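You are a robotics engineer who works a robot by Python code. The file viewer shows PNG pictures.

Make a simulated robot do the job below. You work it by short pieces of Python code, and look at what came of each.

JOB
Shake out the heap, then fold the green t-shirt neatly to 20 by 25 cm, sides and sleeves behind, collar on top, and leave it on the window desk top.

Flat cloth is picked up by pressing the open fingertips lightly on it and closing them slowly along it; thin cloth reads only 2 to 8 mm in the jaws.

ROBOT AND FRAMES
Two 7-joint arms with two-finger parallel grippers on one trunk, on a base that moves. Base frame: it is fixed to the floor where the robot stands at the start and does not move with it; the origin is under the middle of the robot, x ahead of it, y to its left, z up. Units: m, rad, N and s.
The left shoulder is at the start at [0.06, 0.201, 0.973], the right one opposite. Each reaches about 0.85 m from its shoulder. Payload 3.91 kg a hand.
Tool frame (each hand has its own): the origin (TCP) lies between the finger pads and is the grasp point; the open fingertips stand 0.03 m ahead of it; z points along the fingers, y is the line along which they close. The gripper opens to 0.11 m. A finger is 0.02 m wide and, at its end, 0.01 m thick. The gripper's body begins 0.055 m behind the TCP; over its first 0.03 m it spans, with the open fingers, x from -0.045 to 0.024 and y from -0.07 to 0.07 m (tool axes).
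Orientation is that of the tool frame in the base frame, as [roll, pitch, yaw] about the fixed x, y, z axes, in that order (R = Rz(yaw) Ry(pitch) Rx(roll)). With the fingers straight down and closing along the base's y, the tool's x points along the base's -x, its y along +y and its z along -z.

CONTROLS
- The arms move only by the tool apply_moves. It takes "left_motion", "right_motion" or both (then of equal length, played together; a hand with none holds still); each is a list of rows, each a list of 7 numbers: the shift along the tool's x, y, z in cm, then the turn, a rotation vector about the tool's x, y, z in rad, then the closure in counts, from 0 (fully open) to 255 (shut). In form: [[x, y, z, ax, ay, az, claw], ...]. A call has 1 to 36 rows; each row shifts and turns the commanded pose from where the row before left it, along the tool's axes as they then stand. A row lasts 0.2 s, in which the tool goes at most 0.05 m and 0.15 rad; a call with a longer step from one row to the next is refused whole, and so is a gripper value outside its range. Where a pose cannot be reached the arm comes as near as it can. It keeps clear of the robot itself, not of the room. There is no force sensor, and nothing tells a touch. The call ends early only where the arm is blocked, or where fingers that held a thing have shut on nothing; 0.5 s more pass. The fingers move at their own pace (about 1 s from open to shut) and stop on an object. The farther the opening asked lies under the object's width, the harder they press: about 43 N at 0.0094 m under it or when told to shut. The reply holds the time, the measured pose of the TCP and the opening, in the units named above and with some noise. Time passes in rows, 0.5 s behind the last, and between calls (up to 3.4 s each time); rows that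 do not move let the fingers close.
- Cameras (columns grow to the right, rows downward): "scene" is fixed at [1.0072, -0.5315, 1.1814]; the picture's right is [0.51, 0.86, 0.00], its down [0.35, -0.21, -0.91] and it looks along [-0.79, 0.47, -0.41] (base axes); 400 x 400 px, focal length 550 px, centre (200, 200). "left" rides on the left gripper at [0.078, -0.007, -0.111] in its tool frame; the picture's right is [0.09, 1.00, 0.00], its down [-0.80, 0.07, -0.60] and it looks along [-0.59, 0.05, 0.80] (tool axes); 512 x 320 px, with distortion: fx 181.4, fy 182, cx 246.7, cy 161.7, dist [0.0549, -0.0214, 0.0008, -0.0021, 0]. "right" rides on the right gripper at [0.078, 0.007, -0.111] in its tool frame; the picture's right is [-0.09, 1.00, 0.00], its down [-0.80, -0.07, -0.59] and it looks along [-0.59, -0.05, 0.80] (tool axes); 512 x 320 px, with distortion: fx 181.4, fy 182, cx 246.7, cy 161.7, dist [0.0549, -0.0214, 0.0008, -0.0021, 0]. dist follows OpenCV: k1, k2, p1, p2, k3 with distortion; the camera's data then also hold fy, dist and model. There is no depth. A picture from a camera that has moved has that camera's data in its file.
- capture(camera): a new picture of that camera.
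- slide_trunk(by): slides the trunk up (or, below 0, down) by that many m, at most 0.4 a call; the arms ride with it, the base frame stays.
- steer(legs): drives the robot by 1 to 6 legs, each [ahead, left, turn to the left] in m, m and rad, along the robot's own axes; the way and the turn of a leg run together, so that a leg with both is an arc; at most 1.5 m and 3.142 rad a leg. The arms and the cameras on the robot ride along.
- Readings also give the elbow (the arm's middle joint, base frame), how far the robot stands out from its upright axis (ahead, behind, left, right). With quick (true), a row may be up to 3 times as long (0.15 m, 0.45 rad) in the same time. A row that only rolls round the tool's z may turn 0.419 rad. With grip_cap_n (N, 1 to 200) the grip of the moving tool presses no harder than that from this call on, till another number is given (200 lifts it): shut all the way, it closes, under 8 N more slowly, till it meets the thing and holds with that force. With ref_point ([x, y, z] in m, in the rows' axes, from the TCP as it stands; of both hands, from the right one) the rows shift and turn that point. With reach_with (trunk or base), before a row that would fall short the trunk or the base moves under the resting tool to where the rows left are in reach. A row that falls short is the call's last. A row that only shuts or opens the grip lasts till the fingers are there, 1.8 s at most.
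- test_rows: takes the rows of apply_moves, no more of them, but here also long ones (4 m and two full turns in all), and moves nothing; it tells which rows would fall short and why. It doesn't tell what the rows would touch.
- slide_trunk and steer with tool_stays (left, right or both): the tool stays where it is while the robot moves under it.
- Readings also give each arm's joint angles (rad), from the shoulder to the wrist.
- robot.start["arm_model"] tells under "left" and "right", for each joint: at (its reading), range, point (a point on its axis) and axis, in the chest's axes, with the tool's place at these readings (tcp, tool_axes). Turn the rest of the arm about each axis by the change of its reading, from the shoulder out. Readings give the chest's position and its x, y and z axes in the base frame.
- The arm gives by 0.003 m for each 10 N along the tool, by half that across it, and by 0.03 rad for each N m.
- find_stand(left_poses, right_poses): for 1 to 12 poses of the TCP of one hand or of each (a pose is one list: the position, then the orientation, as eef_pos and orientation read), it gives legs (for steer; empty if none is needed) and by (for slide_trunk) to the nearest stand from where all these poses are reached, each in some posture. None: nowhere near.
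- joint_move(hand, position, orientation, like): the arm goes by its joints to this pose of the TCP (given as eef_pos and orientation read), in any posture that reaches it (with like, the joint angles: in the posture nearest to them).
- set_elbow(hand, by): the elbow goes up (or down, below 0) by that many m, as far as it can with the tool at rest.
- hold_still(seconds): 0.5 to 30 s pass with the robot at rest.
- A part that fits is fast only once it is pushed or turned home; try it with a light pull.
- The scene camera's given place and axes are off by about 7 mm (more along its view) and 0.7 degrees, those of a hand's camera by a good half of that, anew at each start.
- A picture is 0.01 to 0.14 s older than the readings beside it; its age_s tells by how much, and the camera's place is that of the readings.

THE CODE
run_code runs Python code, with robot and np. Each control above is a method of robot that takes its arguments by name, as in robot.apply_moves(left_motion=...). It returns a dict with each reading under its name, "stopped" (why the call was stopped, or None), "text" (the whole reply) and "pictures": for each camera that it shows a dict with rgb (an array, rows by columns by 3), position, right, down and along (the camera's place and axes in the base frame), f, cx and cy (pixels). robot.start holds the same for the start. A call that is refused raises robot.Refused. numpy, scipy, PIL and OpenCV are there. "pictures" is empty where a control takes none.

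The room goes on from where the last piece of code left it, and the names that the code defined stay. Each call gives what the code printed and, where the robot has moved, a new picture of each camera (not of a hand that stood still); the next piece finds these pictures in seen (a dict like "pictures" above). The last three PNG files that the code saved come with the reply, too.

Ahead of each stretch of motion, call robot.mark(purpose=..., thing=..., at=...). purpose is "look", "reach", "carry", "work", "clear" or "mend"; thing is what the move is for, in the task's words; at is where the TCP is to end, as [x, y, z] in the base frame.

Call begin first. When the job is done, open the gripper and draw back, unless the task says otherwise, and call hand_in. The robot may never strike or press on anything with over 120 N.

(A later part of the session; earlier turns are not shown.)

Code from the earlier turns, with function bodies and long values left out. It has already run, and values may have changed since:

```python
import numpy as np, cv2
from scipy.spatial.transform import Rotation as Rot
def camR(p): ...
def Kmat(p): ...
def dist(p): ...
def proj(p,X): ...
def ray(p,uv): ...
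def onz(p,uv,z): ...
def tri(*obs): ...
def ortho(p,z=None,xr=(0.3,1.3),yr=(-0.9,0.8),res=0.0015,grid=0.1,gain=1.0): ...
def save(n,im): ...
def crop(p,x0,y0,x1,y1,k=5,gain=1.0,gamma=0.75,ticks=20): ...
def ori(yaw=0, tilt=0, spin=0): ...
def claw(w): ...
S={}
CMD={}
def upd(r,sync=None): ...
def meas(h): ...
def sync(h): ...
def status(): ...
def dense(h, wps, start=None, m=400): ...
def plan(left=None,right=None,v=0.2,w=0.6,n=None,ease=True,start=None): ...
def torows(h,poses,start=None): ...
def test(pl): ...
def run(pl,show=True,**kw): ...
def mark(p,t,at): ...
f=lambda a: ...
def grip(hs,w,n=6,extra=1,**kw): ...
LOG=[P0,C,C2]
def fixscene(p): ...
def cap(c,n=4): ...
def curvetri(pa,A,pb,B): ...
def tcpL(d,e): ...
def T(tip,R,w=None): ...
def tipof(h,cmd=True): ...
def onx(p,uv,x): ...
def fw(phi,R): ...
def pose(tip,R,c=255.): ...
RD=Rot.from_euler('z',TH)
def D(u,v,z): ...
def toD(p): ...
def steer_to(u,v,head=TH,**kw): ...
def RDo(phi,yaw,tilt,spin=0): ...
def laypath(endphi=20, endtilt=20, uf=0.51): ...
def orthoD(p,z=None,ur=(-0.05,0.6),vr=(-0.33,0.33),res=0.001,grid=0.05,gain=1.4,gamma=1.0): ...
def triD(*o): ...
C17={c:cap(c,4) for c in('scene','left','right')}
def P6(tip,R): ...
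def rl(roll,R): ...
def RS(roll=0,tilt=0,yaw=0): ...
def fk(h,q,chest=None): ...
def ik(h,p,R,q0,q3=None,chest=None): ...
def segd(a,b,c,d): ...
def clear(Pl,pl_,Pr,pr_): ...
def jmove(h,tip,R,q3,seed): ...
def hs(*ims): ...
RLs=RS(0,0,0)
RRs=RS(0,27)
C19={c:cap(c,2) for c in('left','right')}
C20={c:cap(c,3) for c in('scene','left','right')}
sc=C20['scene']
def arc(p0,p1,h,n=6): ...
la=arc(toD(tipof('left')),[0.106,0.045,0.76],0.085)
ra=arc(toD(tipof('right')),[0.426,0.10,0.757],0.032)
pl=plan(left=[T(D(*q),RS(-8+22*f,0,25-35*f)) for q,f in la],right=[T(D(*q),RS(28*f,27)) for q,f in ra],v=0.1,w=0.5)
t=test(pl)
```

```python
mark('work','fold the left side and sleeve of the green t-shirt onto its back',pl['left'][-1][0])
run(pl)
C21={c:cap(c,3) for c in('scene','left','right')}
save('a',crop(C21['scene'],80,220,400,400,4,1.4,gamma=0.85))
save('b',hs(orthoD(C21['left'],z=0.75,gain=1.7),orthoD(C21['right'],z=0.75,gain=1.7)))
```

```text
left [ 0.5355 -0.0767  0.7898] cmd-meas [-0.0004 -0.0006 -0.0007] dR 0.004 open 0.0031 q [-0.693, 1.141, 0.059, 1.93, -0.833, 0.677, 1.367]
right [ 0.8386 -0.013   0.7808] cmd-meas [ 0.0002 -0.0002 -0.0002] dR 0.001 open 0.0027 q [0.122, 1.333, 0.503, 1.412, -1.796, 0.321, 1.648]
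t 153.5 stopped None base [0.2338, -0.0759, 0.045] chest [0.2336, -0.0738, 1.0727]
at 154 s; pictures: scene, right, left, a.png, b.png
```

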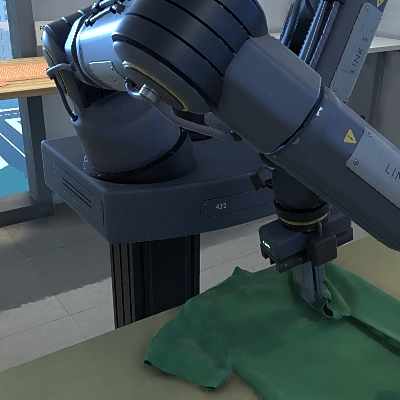

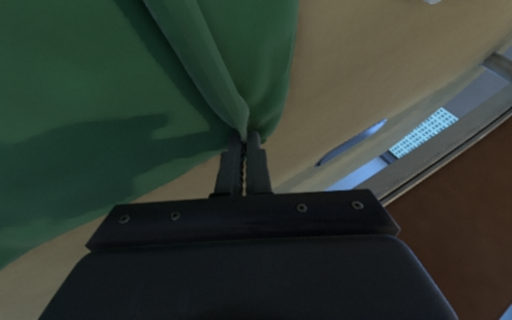

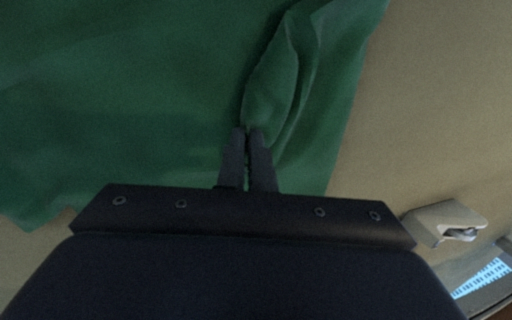

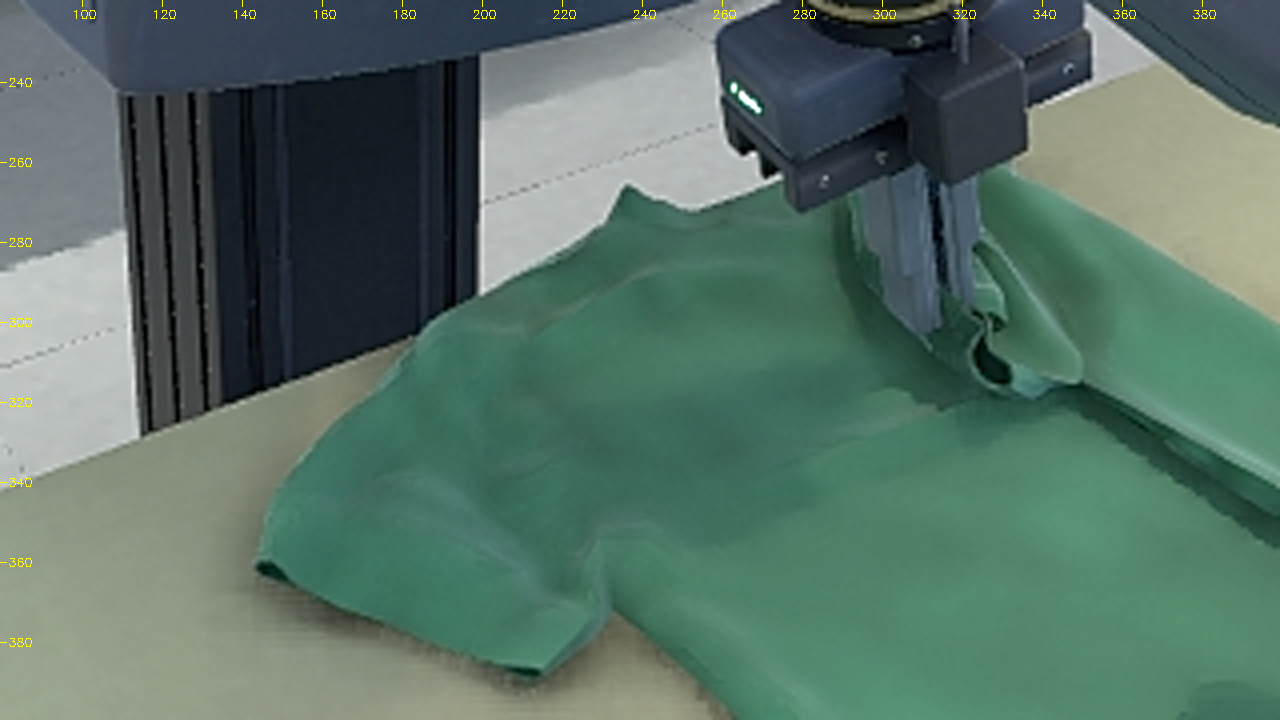

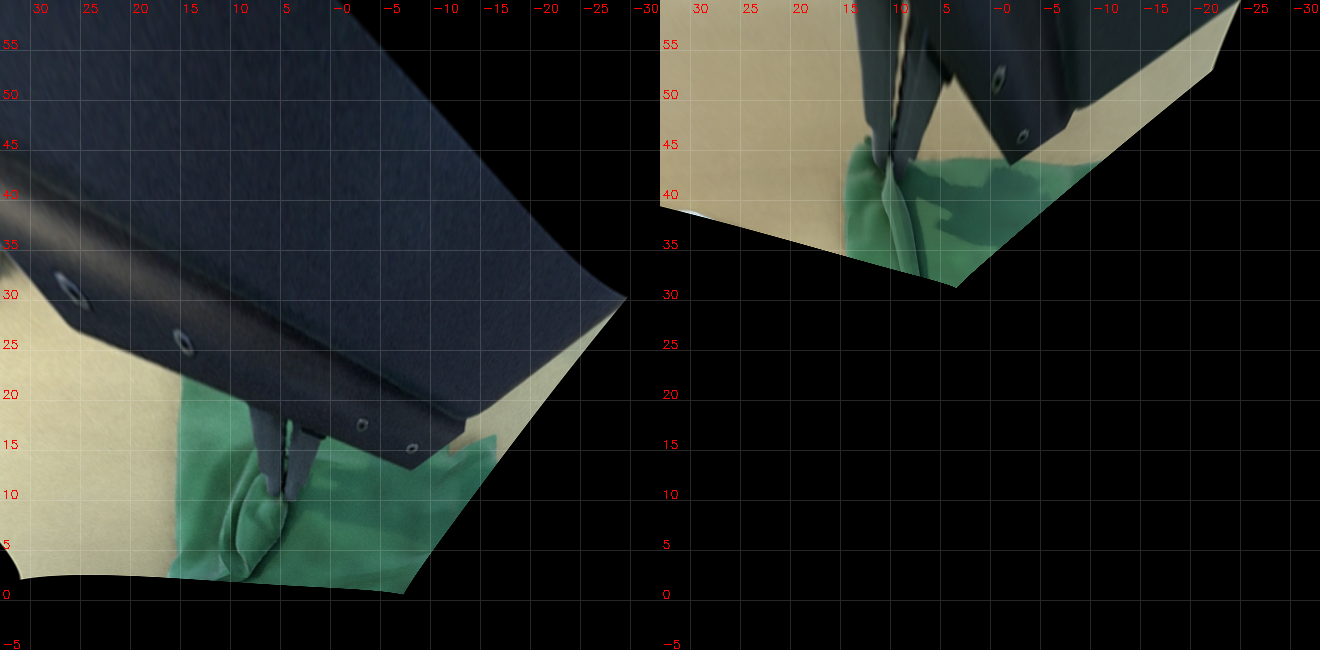

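```python
mark('clear','green t-shirt, left side',D(0.12,0.03,0.93))
pl=plan(left=[T(D(0.107,0.044,0.759),RS(18,0,-10))],right=[T(D(0.426,0.094,0.757),RS(32,27))],n=2,ease=False); run(pl,show=False)
pl=plan(left=[T(D(0.107,0.042,0.760),RS(18,0,-10),0.02)],right=[T(D(0.426,0.092,0.761),RS(32,27),0.02)],n=3,ease=False); run(pl,show=False)
pl=plan(left=[T(D(0.107,0.012,0.762),RS(18,0,-10),0.022),T(D(0.107,0.0,0.80),RS(12,0,-8),0.03),T(D(0.11,0.06,0.92),RS(0,0,0),0.05)],
        right=[T(D(0.426,0.06,0.763),RS(32,27),0.022),T(D(0.424,0.035,0.80),RS(25,25),0.03),T(D(0.37,-0.04,0.93),RS(5,10),0.05)],v=0.09)
t=test(pl); assert 'every row' in t['text']
run(pl)
C22={c:cap(c,4) for c in('scene','left','right')}; LOG.append(C22)
save('a',crop(C22['scene'],80,220,400,400,4,1.4,gamma=0.85))
save('b',hs(orthoD(C22['left'],z=0.75,gain=1.7),orthoD(C22['right'],z=0.75,gain=1.7)))
```

```text
every row is in reach
left [ 0.5385 -0.0547  0.951 ] cmd-meas [-0.0004 -0.0002 -0.001 ] dR 0.004 open 0.0503 q [-0.497, 0.578, 0.267, 2.091, -0.564, 0.824, 1.194]
right [ 0.7964 -0.1453  0.9591] cmd-meas [ 0.001  -0.      0.0003] dR 0.002 open 0.0495 q [0.218, 0.88, 0.731, 1.485, -1.005, 1.079, 0.829]
t 159.0 stopped None base [0.2338, -0.0759, 0.045] chest [0.2332, -0.0738, 1.0727]
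at 159 s; pictures: scene, right, left, a.png, b.png
```

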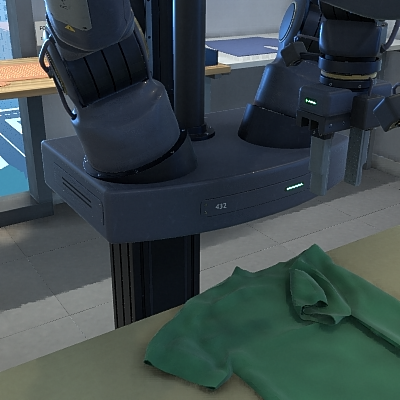

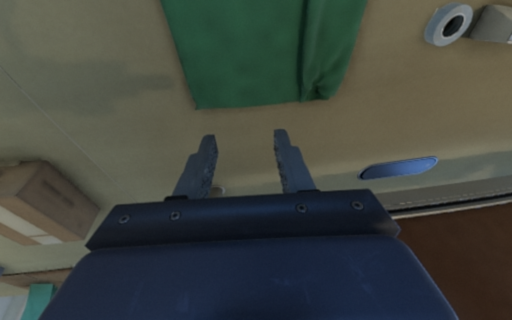

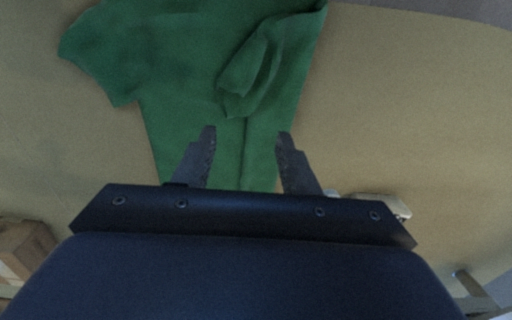

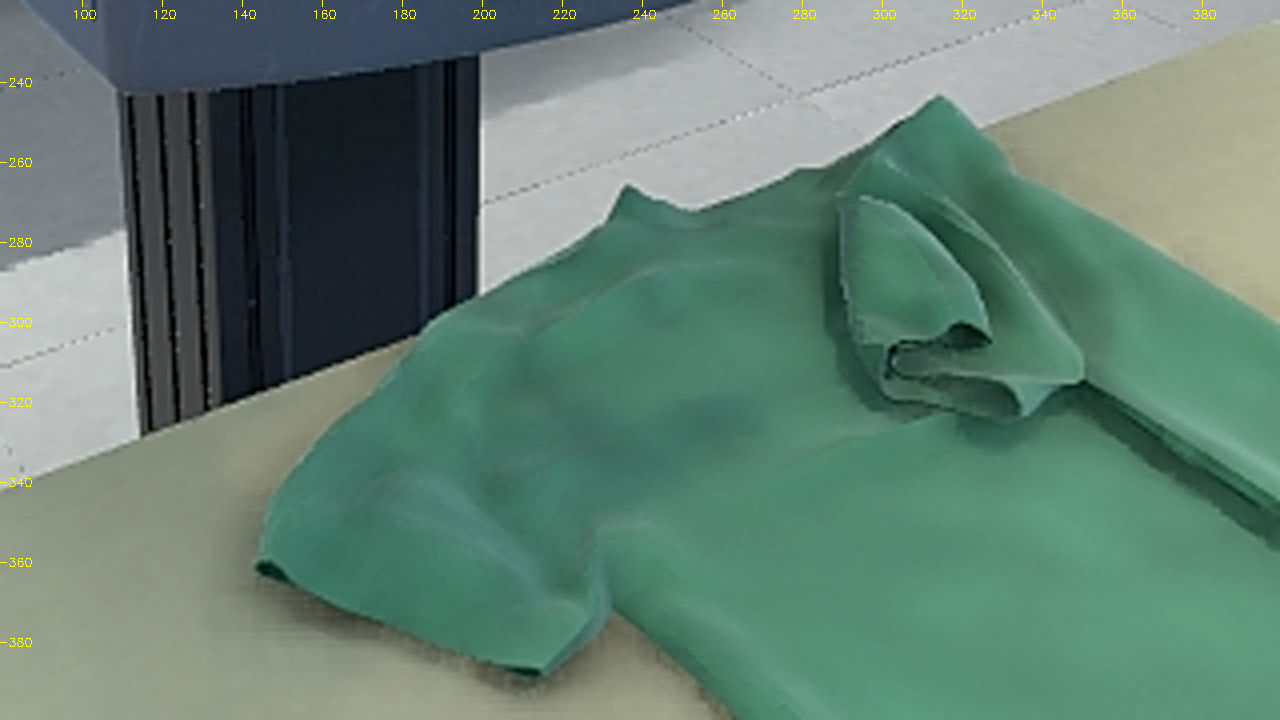

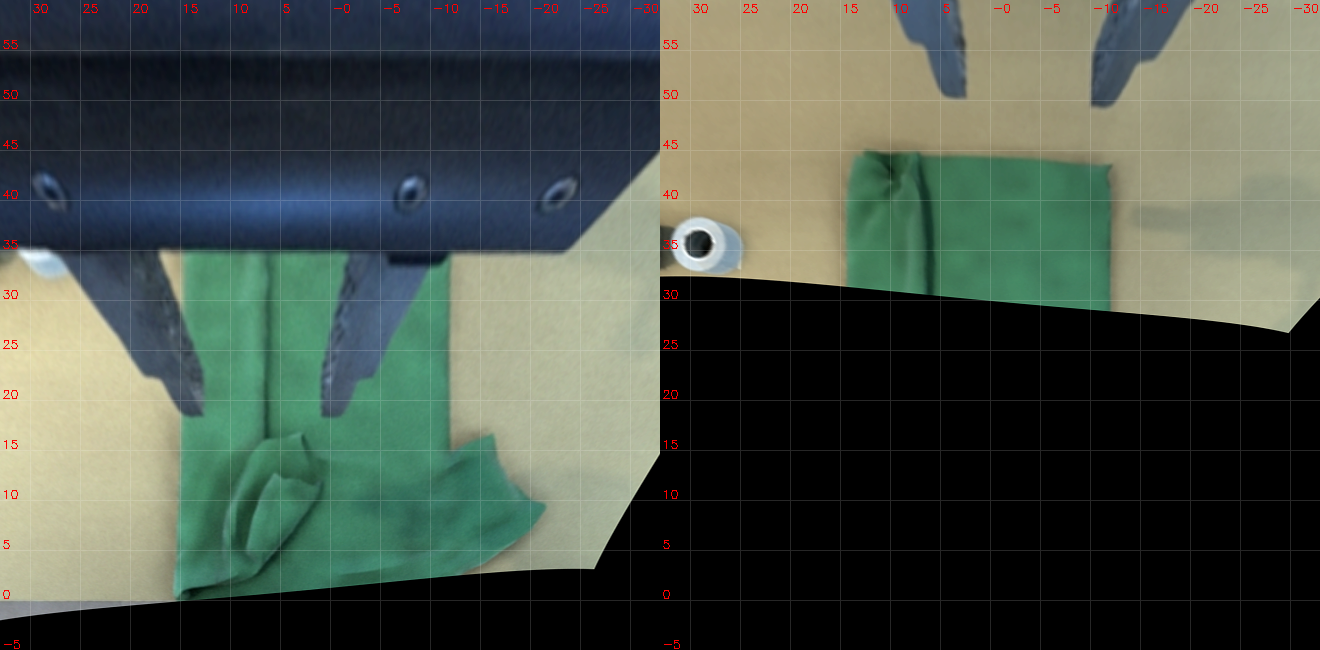

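```python
save('a',crop(C22['left'],200,0,340,135,8,2.0,gamma=1.0,ticks=10))
save('b',crop(C22['scene'],270,235,380,335,10,1.6,gamma=1.0,ticks=10))
```

```text
at 159 s; pictures: a.png, b.png
```

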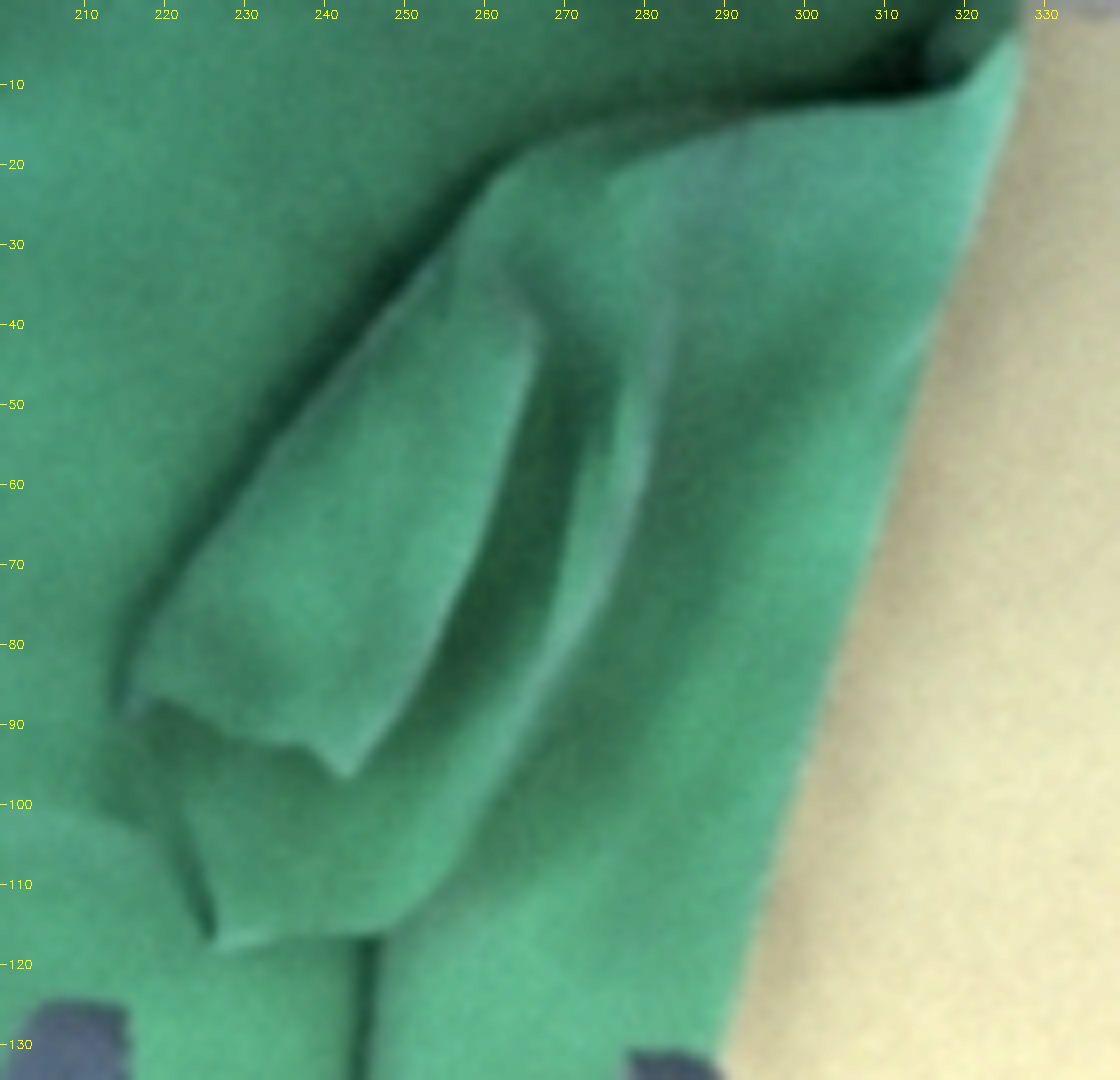

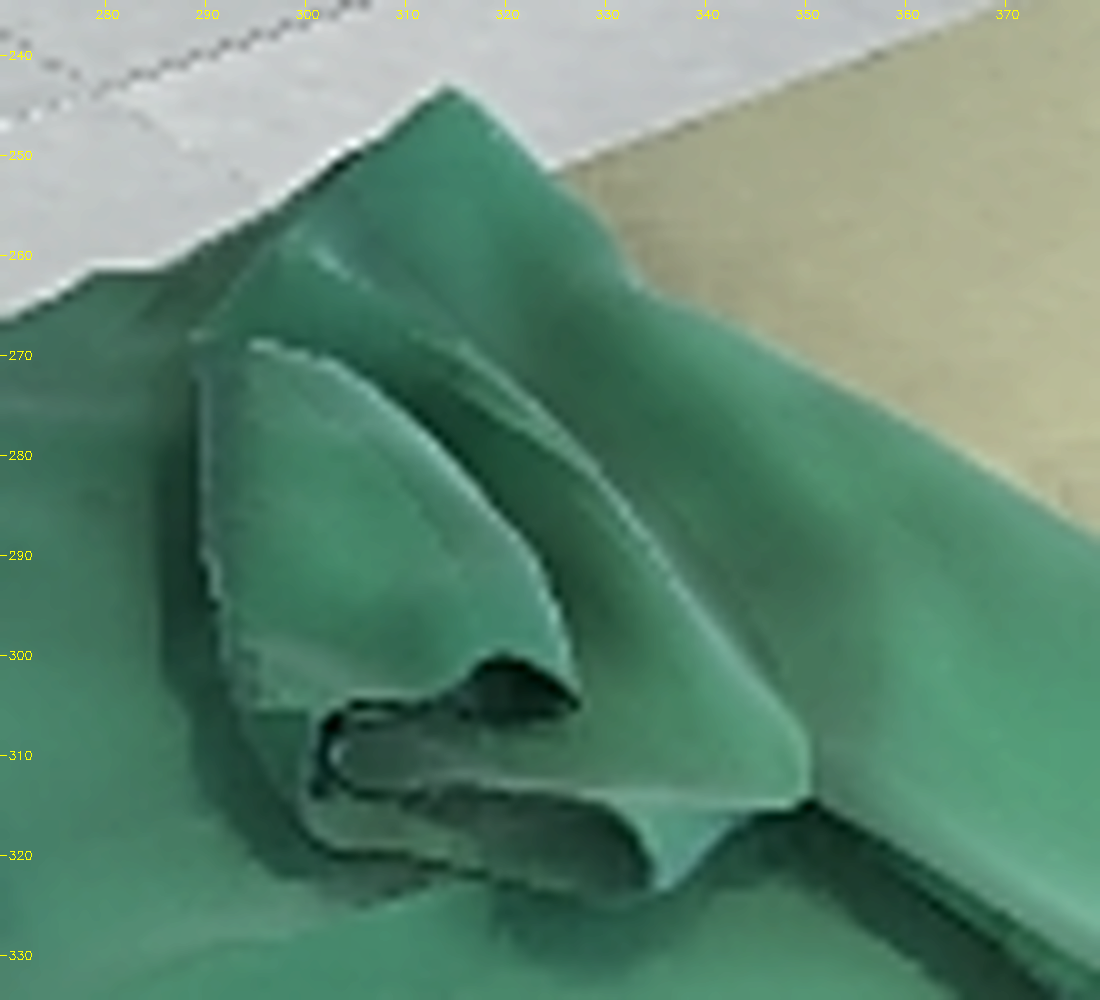

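```python
sc,L=C22['scene'],C22['left']
for nm,a,b in[('corner',(327,305),(243,97)),('foldend',(302,306),(219,87)),('root',(297,269),(265,40)),('under',(335,323),(226,118)),('armpit',(350,314),(247,116)),('sh corner',(314.5,243.5),(325,5)),('ridge',(328,280),(274,72)),('edge mid',(318,285),(256,73))]:
    print(nm,triD((sc,a),(L,b)))
```

```text
corner (array([0.1256, 0.0546, 0.7527]), [array([ 1.4, -0.1]), array([-0.8, -0.9])])
foldend (array([0.1134, 0.0169, 0.758 ]), [array([-0.,  0.]), array([-0.,  0.])])
root (array([0.0437, 0.0771, 0.7614]), [array([ 2.8, -0. ]), array([-2. , -2.7])])
under (array([0.1639, 0.0281, 0.7568]), [array([ 0.6, -0.1]), array([-0.3, -0.3])])
armpit (array([0.1577, 0.0643, 0.7533]), [array([ 1.3, -0.2]), array([-0.7, -0.7])])
sh corner (array([0.0049, 0.1462, 0.7671]), [array([ 0.9, -0.1]), array([-0.7, -1.1])])
ridge (array([0.0835, 0.0989, 0.7557]), [array([ 1.4, -0.2]), array([-0.9, -1.1])])
edge mid (array([0.0877, 0.0725, 0.7582]), [array([ 0.4, -0. ]), array([-0.3, -0.3])])
at 159 s; pictures: none, as the robot has not moved
```

```python
def RY(yaw,roll=0,tilt=0): return RD*Rot.from_euler('z',yaw,degrees=True)*rl(roll,ori(0,tilt))
n=np.array([0.5,0.866]); e0=np.array([0.112,0.061])
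def LP(d,z): q=e0+n*d; return D(q[0],q[1],z)
mark('mend','green t-shirt, doubled-back edge of the left sleeve',LP(-0.008,0.783))
pl=plan(left=[T(LP(-0.003,0.83),RY(-25,-12),0.034),T(LP(-0.007,0.775),RY(-30,-15),0.032),T(LP(-0.008,0.754),RY(-30,-15),0.032)],
        right=[T(D(0.24,-0.16,0.90),RY(15,0,5),0.04),T(D(0.14,-0.195,0.86),RY(28),0.035),T(D(0.115,-0.195,0.84),RY(32),0.03)],v=0.14)
t=test(pl); assert 'every row' in t['text']
run(pl)
C23={c:cap(c,3) for c in('scene','left','right')}; LOG.append(C23)
save('a',crop(C23['left'],150,40,350,200,5,1.9,gamma=0.9,ticks=20))
save('b',crop(C23['right'],130,0,370,200,4,1.7,gamma=0.9,ticks=20))
save('c',crop(C23['scene'],270,235,380,335,8,1.6,gamma=1.0,ticks=10))
```

```text
every row is in reach
left [ 0.5397 -0.0533  0.7833] cmd-meas [ 0.0002 -0.0007 -0.0003] dR 0.006 open 0.0308 q [-0.22, 1.04, 0.173, 2.093, -0.888, 0.284, 0.705]
right [ 0.5541 -0.3093  0.8701] cmd-meas [ 0.001  -0.0001 -0.0001] dR 0.004 open 0.0308 q [0.827, 0.538, 0.749, 2.346, -1.227, 0.754, 0.363]
t 162.1 stopped None base [0.2338, -0.0759, 0.045] chest [0.2329, -0.0741, 1.0733]
at 162 s; pictures: scene, right, left, a.png, b.png, c.png
```

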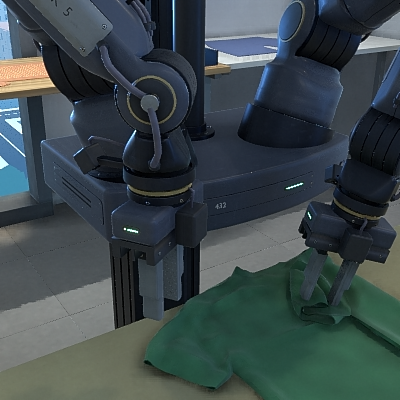

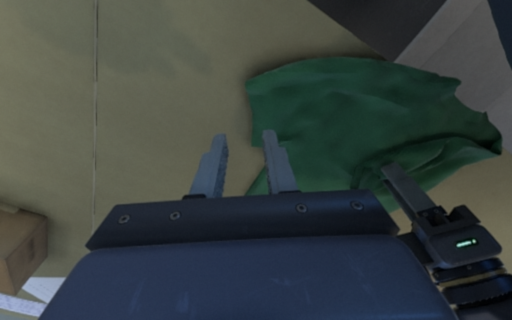

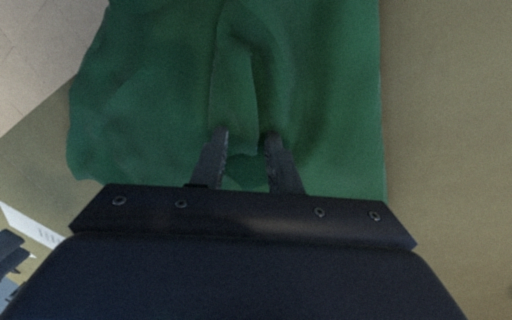

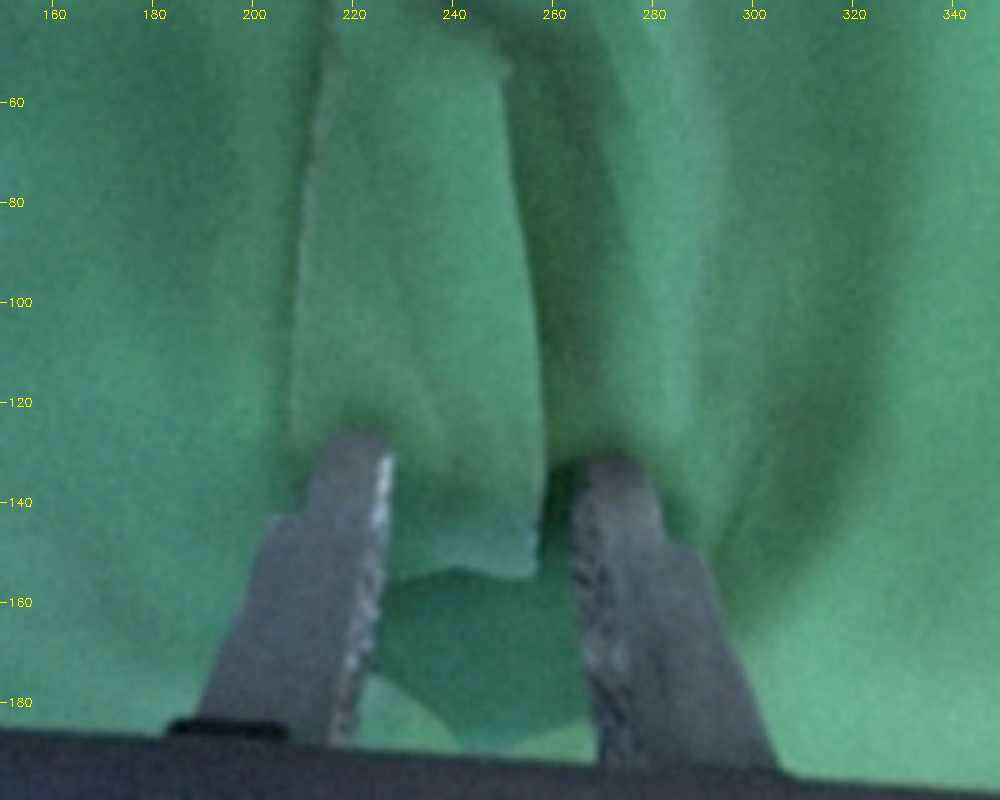

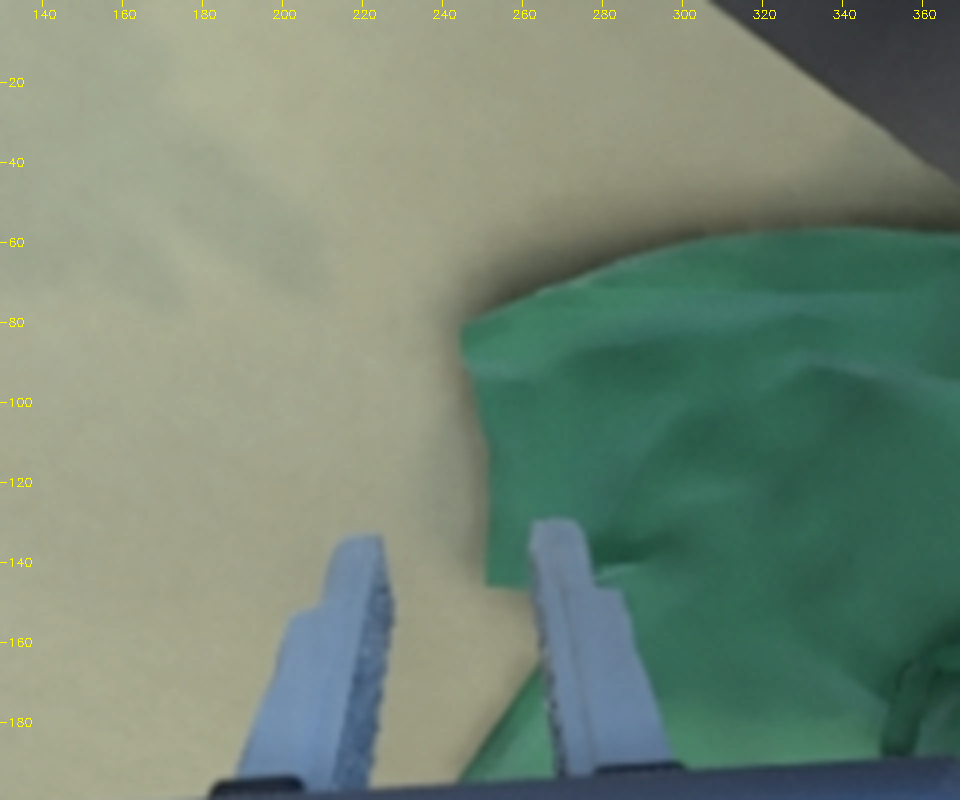

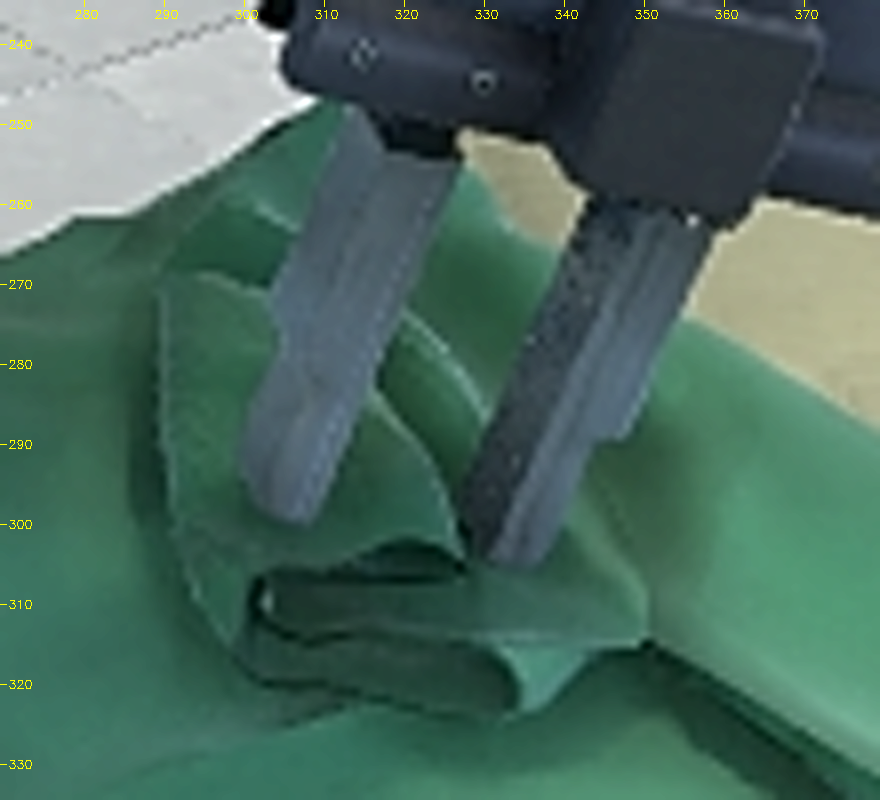

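```python
pl=plan(left=[T(LP(-0.016,0.7505),RY(-30,-15),0.0)],n=6,ease=False); pl['left'].append(pl['left'][-1]); run(pl)
assert S['left_opening']>0.0012
pl=plan(left=[T(LP(-0.024,0.772),RY(-30,-5)),T(LP(-0.05,0.777),RY(-30,12)),T(LP(-0.074,0.757),RY(-30,26))],v=0.06,w=0.45)
t=test(pl); assert 'every row' in t['text']
mark('mend','green t-shirt, lay the left sleeve flat',pl['left'][-1][0])
run(pl)
C24={c:cap(c,2) for c in('scene','left')}
save('a',crop(C24['left'],150,0,400,200,4,1.9,gamma=0.9,ticks=20))
save('c',crop(C24['scene'],220,235,380,345,7,1.6,gamma=1.0,ticks=10))
```

```text
left [ 0.5367 -0.0608  0.78  ] cmd-meas [-0.0005 -0.0003 -0.0005] dR 0.002 open 0.0027 q [-0.258, 1.056, 0.155, 2.089, -0.888, 0.262, 0.731]
right [ 0.5541 -0.3093  0.8695] cmd-meas [ 0.001  -0.0001  0.0005] dR 0.003 open 0.0308 q [0.826, 0.539, 0.747, 2.346, -1.227, 0.754, 0.365]
t 163.8 stopped None base [0.2338, -0.0759, 0.045] chest [0.2329, -0.0742, 1.0732]
left hand would fall short: row 7, 8, 9, 10 (row 7: the arm would meet the robot's body; short by 0.006 m and 0.052 rad; the last pose is in reach with the trunk moved by -0.05 m; with reach_with the robot looks for a place from which the rows are in reach)
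Traceback (most recent call last):
  File "code64", line 5, in <module>
    t=test(pl); assert 'every row' in t['text']
                       ^^^^^^^^^^^^^^^^^^^^^^^^
AssertionError
at 164 s; pictures: scene, left
```

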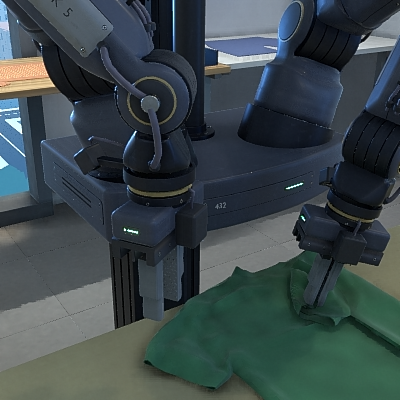

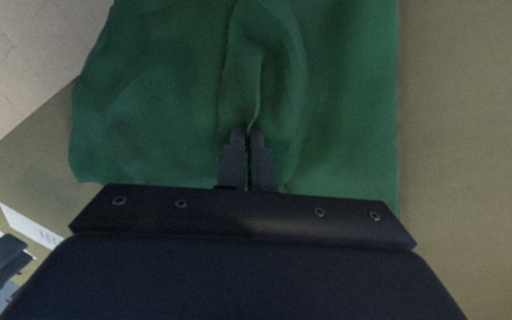

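```python
def lean(a,R): return RD*Rot.from_euler('y',a,degrees=True)*RD.inv()*R   # a>0: wrist farther out
for ln,ro in((14,26),(20,24),(24,20)):
    pl=plan(left=[T(LP(-0.024,0.772),lean(ln*0.3,RY(-30,-5))),T(LP(-0.05,0.777),lean(ln*0.7,RY(-30,12))),T(LP(-0.074,0.757),lean(ln,RY(-30,ro)))],v=0.06,w=0.45)
    t=test(pl)
    if 'every row' in t['text']: break
assert 'every row' in t['text']
mark('mend','green t-shirt, lay the left sleeve flat',pl['left'][-1][0])
run(pl)
C24={c:cap(c,2) for c in('scene','left')}
save('a',crop(C24['left'],150,0,400,200,4,1.9,gamma=0.9,ticks=20))
save('c',crop(C24['scene'],220,235,380,345,7,1.6,gamma=1.0,ticks=10))
```

```text
every row is in reach
left [ 0.5072 -0.1301  0.7864] cmd-meas [-0.0005 -0.0008 -0.0016] dR 0.012 open 0.0027 q [-0.815, 1.276, 0.148, 1.745, -0.731, 0.916, 1.018]
right [ 0.5542 -0.3094  0.8696] cmd-meas [0.0009 0.     0.0004] dR 0.003 open 0.0308 q [0.824, 0.538, 0.75, 2.344, -1.222, 0.757, 0.363]
t 166.2 stopped None base [0.2338, -0.0759, 0.045] chest [0.2328, -0.0748, 1.0723]
at 166 s; pictures: scene, left, a.png, c.png
```

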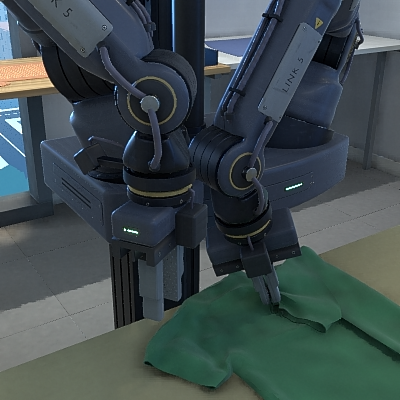

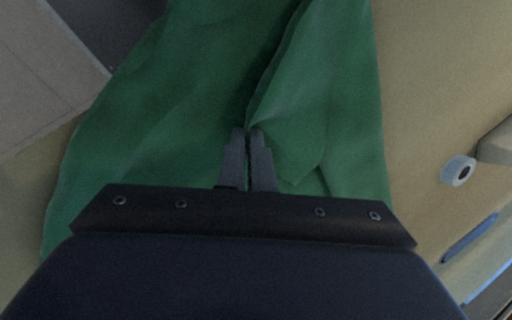

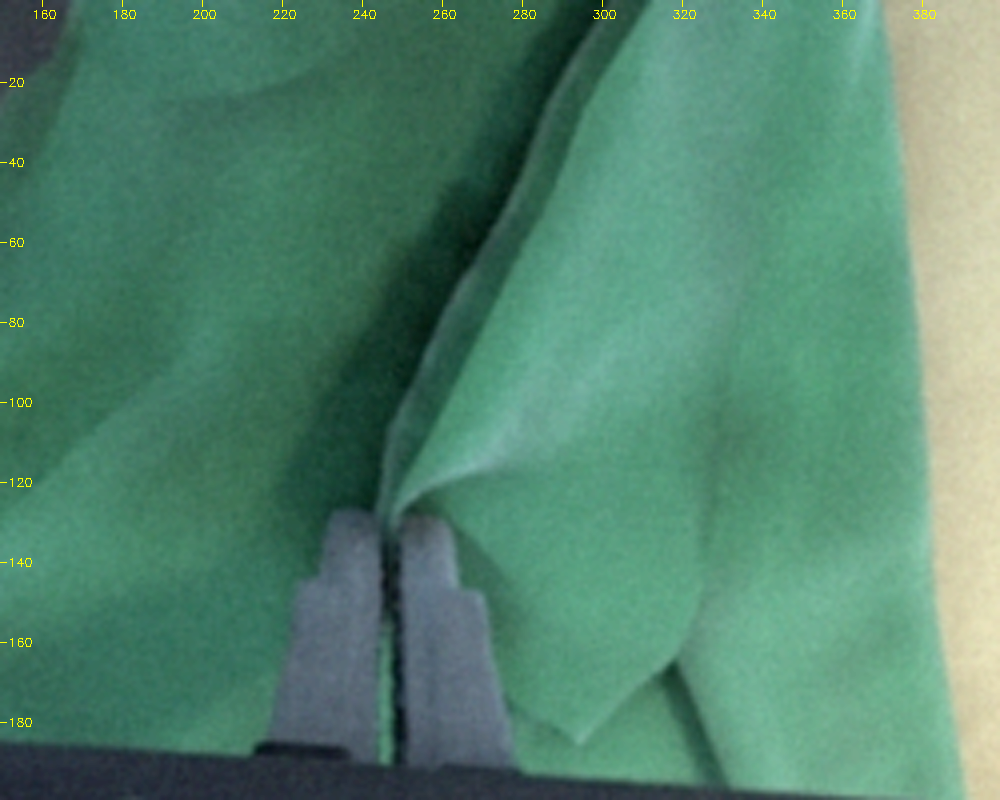

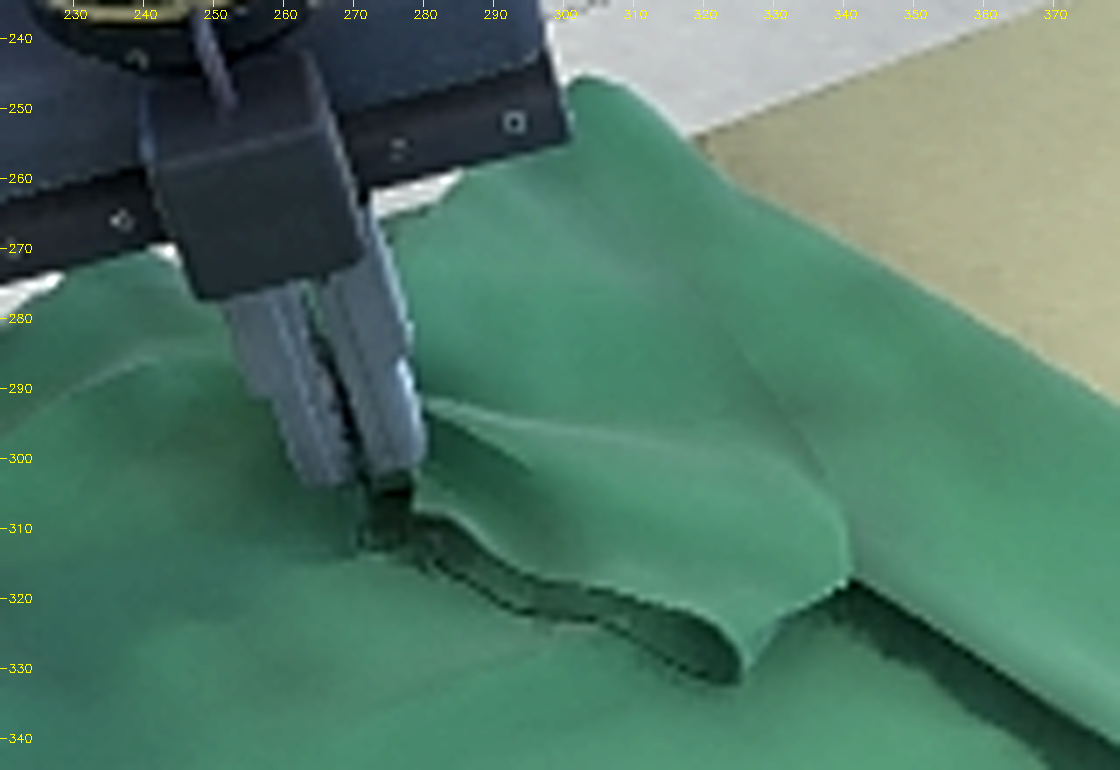

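```python
mark('clear','green t-shirt, left sleeve',D(0.1,0.0,0.86))
Rl=CMD['left'][1]
pl=plan(left=[T(LP(-0.074,0.759),Rl,0.018)],n=2,ease=False); run(pl,show=False)
mark('reach','green t-shirt, right hem corner',D(0.40,-0.11,0.86))
pl=plan(left=[T(LP(-0.086,0.764),Rl,0.02),T(LP(-0.09,0.80),lean(14,RY(-30,20)),0.025),T(D(0.16,0.02,0.92),RY(-10,5,0),0.034)],v=0.12)
t=test(pl); assert 'every row' in t['text']
run(pl)
C25={c:cap(c,4) for c in('scene','left')}; LOG.append(C25)
save('a',crop(C25['scene'],80,220,400,400,4,1.4,gamma=0.85))
save('b',orthoD(C25['left'],z=0.75,gain=1.7,ur=(-0.05,0.5),vr=(-0.27,0.22),res=0.0006))
for nm,(rt,lt) in dict(start=(T(D(0.115,-0.19,0.744),RY(32)),T(D(0.418,-0.11,0.745),RS(0,27))),end=(T(D(0.115,0.085,0.765),RY(-10,-25)),T(D(0.418,-0.01,0.757),RS(-32,27)))).items():
    for q3 in(0.3,0.6,0.9):
        qr,er,Pr=ik('right',rt[0],rt[1],np.array(S['right_joint angles']),0.5)
        ql,el,Pl=ik('left',lt[0],lt[1],np.array([-0.3,1.4,0.5,1,-1.4,0.9,1.3]),q3)
        print(nm,q3,ql.round(2),round(el,4),toD(Pl[3]).round(2),'|',qr.round(2),round(er,4),clear(Pl,lt[0],Pr,rt[0]))
```

```text
left hand would fall short: row 1 (row 1: the arm would meet the robot's body; short by 0.005 m and 0.0 rad; another posture of the arm reaches the last pose; with reach_with the robot looks for a place from which the rows are in reach)
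Traceback (most recent call last):
  File "code66", line 7, in <module>
    t=test(pl); assert 'every row' in t['text']
                       ^^^^^^^^^^^^^^^^^^^^^^^^
AssertionError
at 172 s; pictures: scene, left
```

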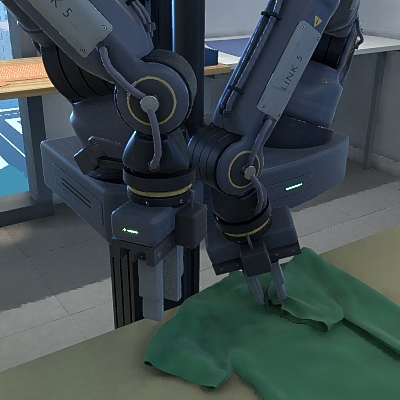

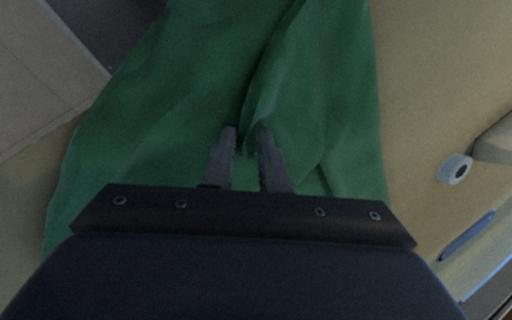

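```python
t0=toD(tipof('left'))
pl=plan(left=[T(D(t0[0]+0.004,t0[1]-0.014,0.763),Rl,0.02),T(D(t0[0]+0.012,t0[1]-0.02,0.80),lean(12,RY(-28,20)),0.025),T(D(0.16,0.02,0.92),RY(-10,5,0),0.034)],v=0.12)
t=test(pl); assert 'every row' in t['text']
run(pl)
C25={c:cap(c,4) for c in('scene','left')}; LOG.append(C25)
save('a',crop(C25['scene'],80,220,400,400,4,1.4,gamma=0.85))
save('b',orthoD(C25['left'],z=0.75,gain=1.7,ur=(-0.05,0.5),vr=(-0.27,0.22),res=0.0006))
for nm,(rt,lt) in dict(start=(T(D(0.115,-0.19,0.744),RY(32)),T(D(0.418,-0.11,0.745),RS(0,27))),end=(T(D(0.115,0.085,0.765),RY(-10,-25)),T(D(0.418,-0.01,0.757),RS(-32,27)))).items():
    for q3 in(0.3,0.6,0.9):
        qr,er,Pr=ik('right',rt[0],rt[1],np.array(S['right_joint angles']),0.5)
        ql,el,Pl=ik('left',lt[0],lt[1],np.array([-0.3,1.4,0.5,1,-1.4,0.9,1.3]),q3)
        print(nm,q3,ql.round(2),round(el,4),toD(Pl[3]).round(2),'|',qr.round(2),round(er,4),clear(Pl,lt[0],Pr,rt[0]))
```

```text
every row is in reach
left [ 0.5902 -0.0926  0.9519] cmd-meas [-0.0007 -0.0025 -0.002 ] dR 0.004 open 0.0335 q [-0.588, 0.738, 0.199, 1.831, -0.562, 0.965, 0.991]
right [ 0.5541 -0.3095  0.8695] cmd-meas [0.001  0.0001 0.0005] dR 0.003 open 0.0308 q [0.826, 0.539, 0.747, 2.344, -1.227, 0.754, 0.365]
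t 174.5 stopped None base [0.2338, -0.0759, 0.045] chest [0.2328, -0.0744, 1.0733]
start 0.3 [-0.47  1.6   0.3   0.85 -1.28  0.82  1.32] 0.0 [0.16 0.11 1.12] | [ 0.74  0.88  0.5   2.28 -1.72  0.7   0.72] 0.0 0.208
start 0.6 [-0.35  1.65  0.6   0.85 -1.59  0.96  1.34] 0.0 [0.18 0.14 1.09] | [ 0.74  0.88  0.5   2.28 -1.72  0.7   0.72] 0.0 0.211
start 0.9 [-0.25  1.75  0.9   0.85 -1.89  1.11  1.31] 0.0 [0.18 0.16 1.05] | [ 0.74  0.88  0.5   2.28 -1.72  0.7   0.72] 0.0 0.212
end 0.3 [-0.02  1.31  0.3   1.41 -2.04  0.13  2.09] 0.0 [0.19 0.28 1.16] | [-0.4   1.36  0.5   1.68 -1.08  1.27  1.82] 0.0 0.126
end 0.6 [ 0.17  1.4   0.6   1.41 -1.91  0.34  1.71] 0.0 [0.19 0.33 1.11] | [-0.4   1.36  0.5   1.68 -1.08  1.27  1.82] 0.0 0.129
end 0.9 [ 0.33  1.55  0.9   1.41 -1.99  0.56  1.5 ] 0.0 [0.18 0.36 1.04] | [-0.4   1.36  0.5   1.68 -1.08  1.27  1.82] 0.0 0.125
at 175 s; pictures: scene, left, a.png, b.png
```

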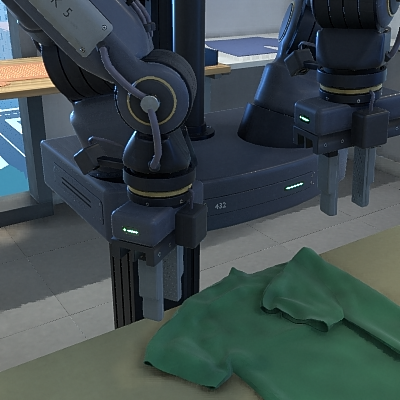

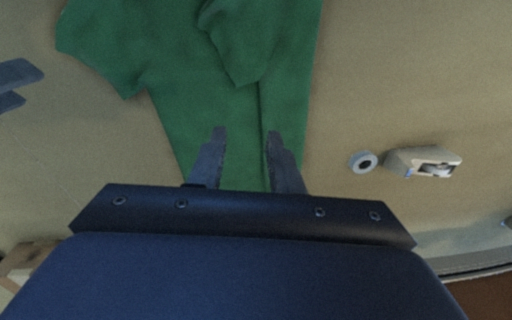

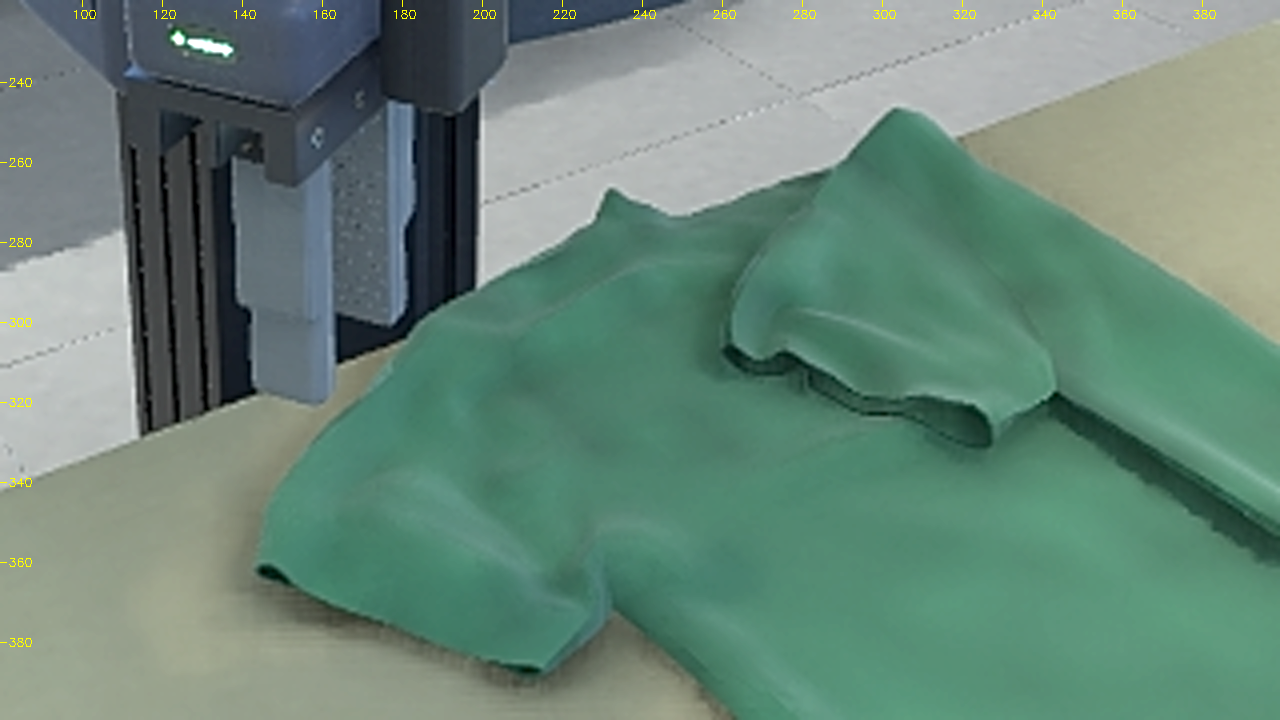

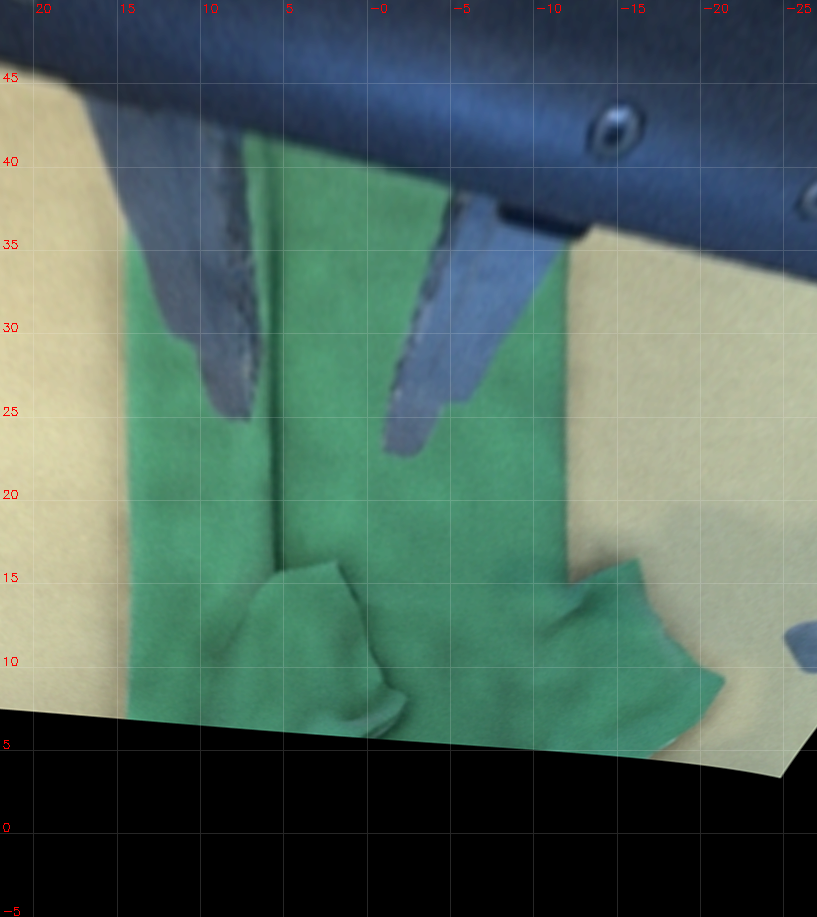

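```python
mark('reach','green t-shirt, right hem corner',D(0.39,-0.105,0.86))
jmove('left',D(0.405,-0.108,0.83),RS(0,27),0.6,[-0.3,1.4,0.5,1,-1.4,0.9,1.3])
C26={c:cap(c,4) for c in('scene','left','right')}; LOG.append(C26)
save('c',hs(orthoD(C26['left'],z=0.745,ur=(0.25,0.55),vr=(-0.2,0.04),res=0.0004,grid=0.02,gain=1.7),orthoD(C26['right'],z=0.748,ur=(-0.05,0.25),vr=(-0.26,0.04),res=0.0004,grid=0.02,gain=1.5)))
```

```text
left like [-0.38  1.46  0.6   1.   -1.49  1.04  1.35] 1.4820347566731287e-08
left [ 0.8274 -0.2094  0.8564] cmd-meas [-0.0004 -0.      0.0003] dR 0.005 open 0.0335 q [-0.401, 1.435, 0.541, 1.012, -1.436, 1.016, 1.349]
right [ 0.554  -0.3094  0.8695] cmd-meas [0.0011 0.     0.0005] dR 0.003 open 0.0308 q [0.824, 0.538, 0.747, 2.347, -1.227, 0.754, 0.367]
t 176.6 stopped None base [0.2338, -0.0759, 0.045] chest [0.2333, -0.0747, 1.0732]
[0.1703 0.1511 1.161 ] [-0.0191 -0.3634  1.303 ]
at 177 s; pictures: scene, left, c.png
```

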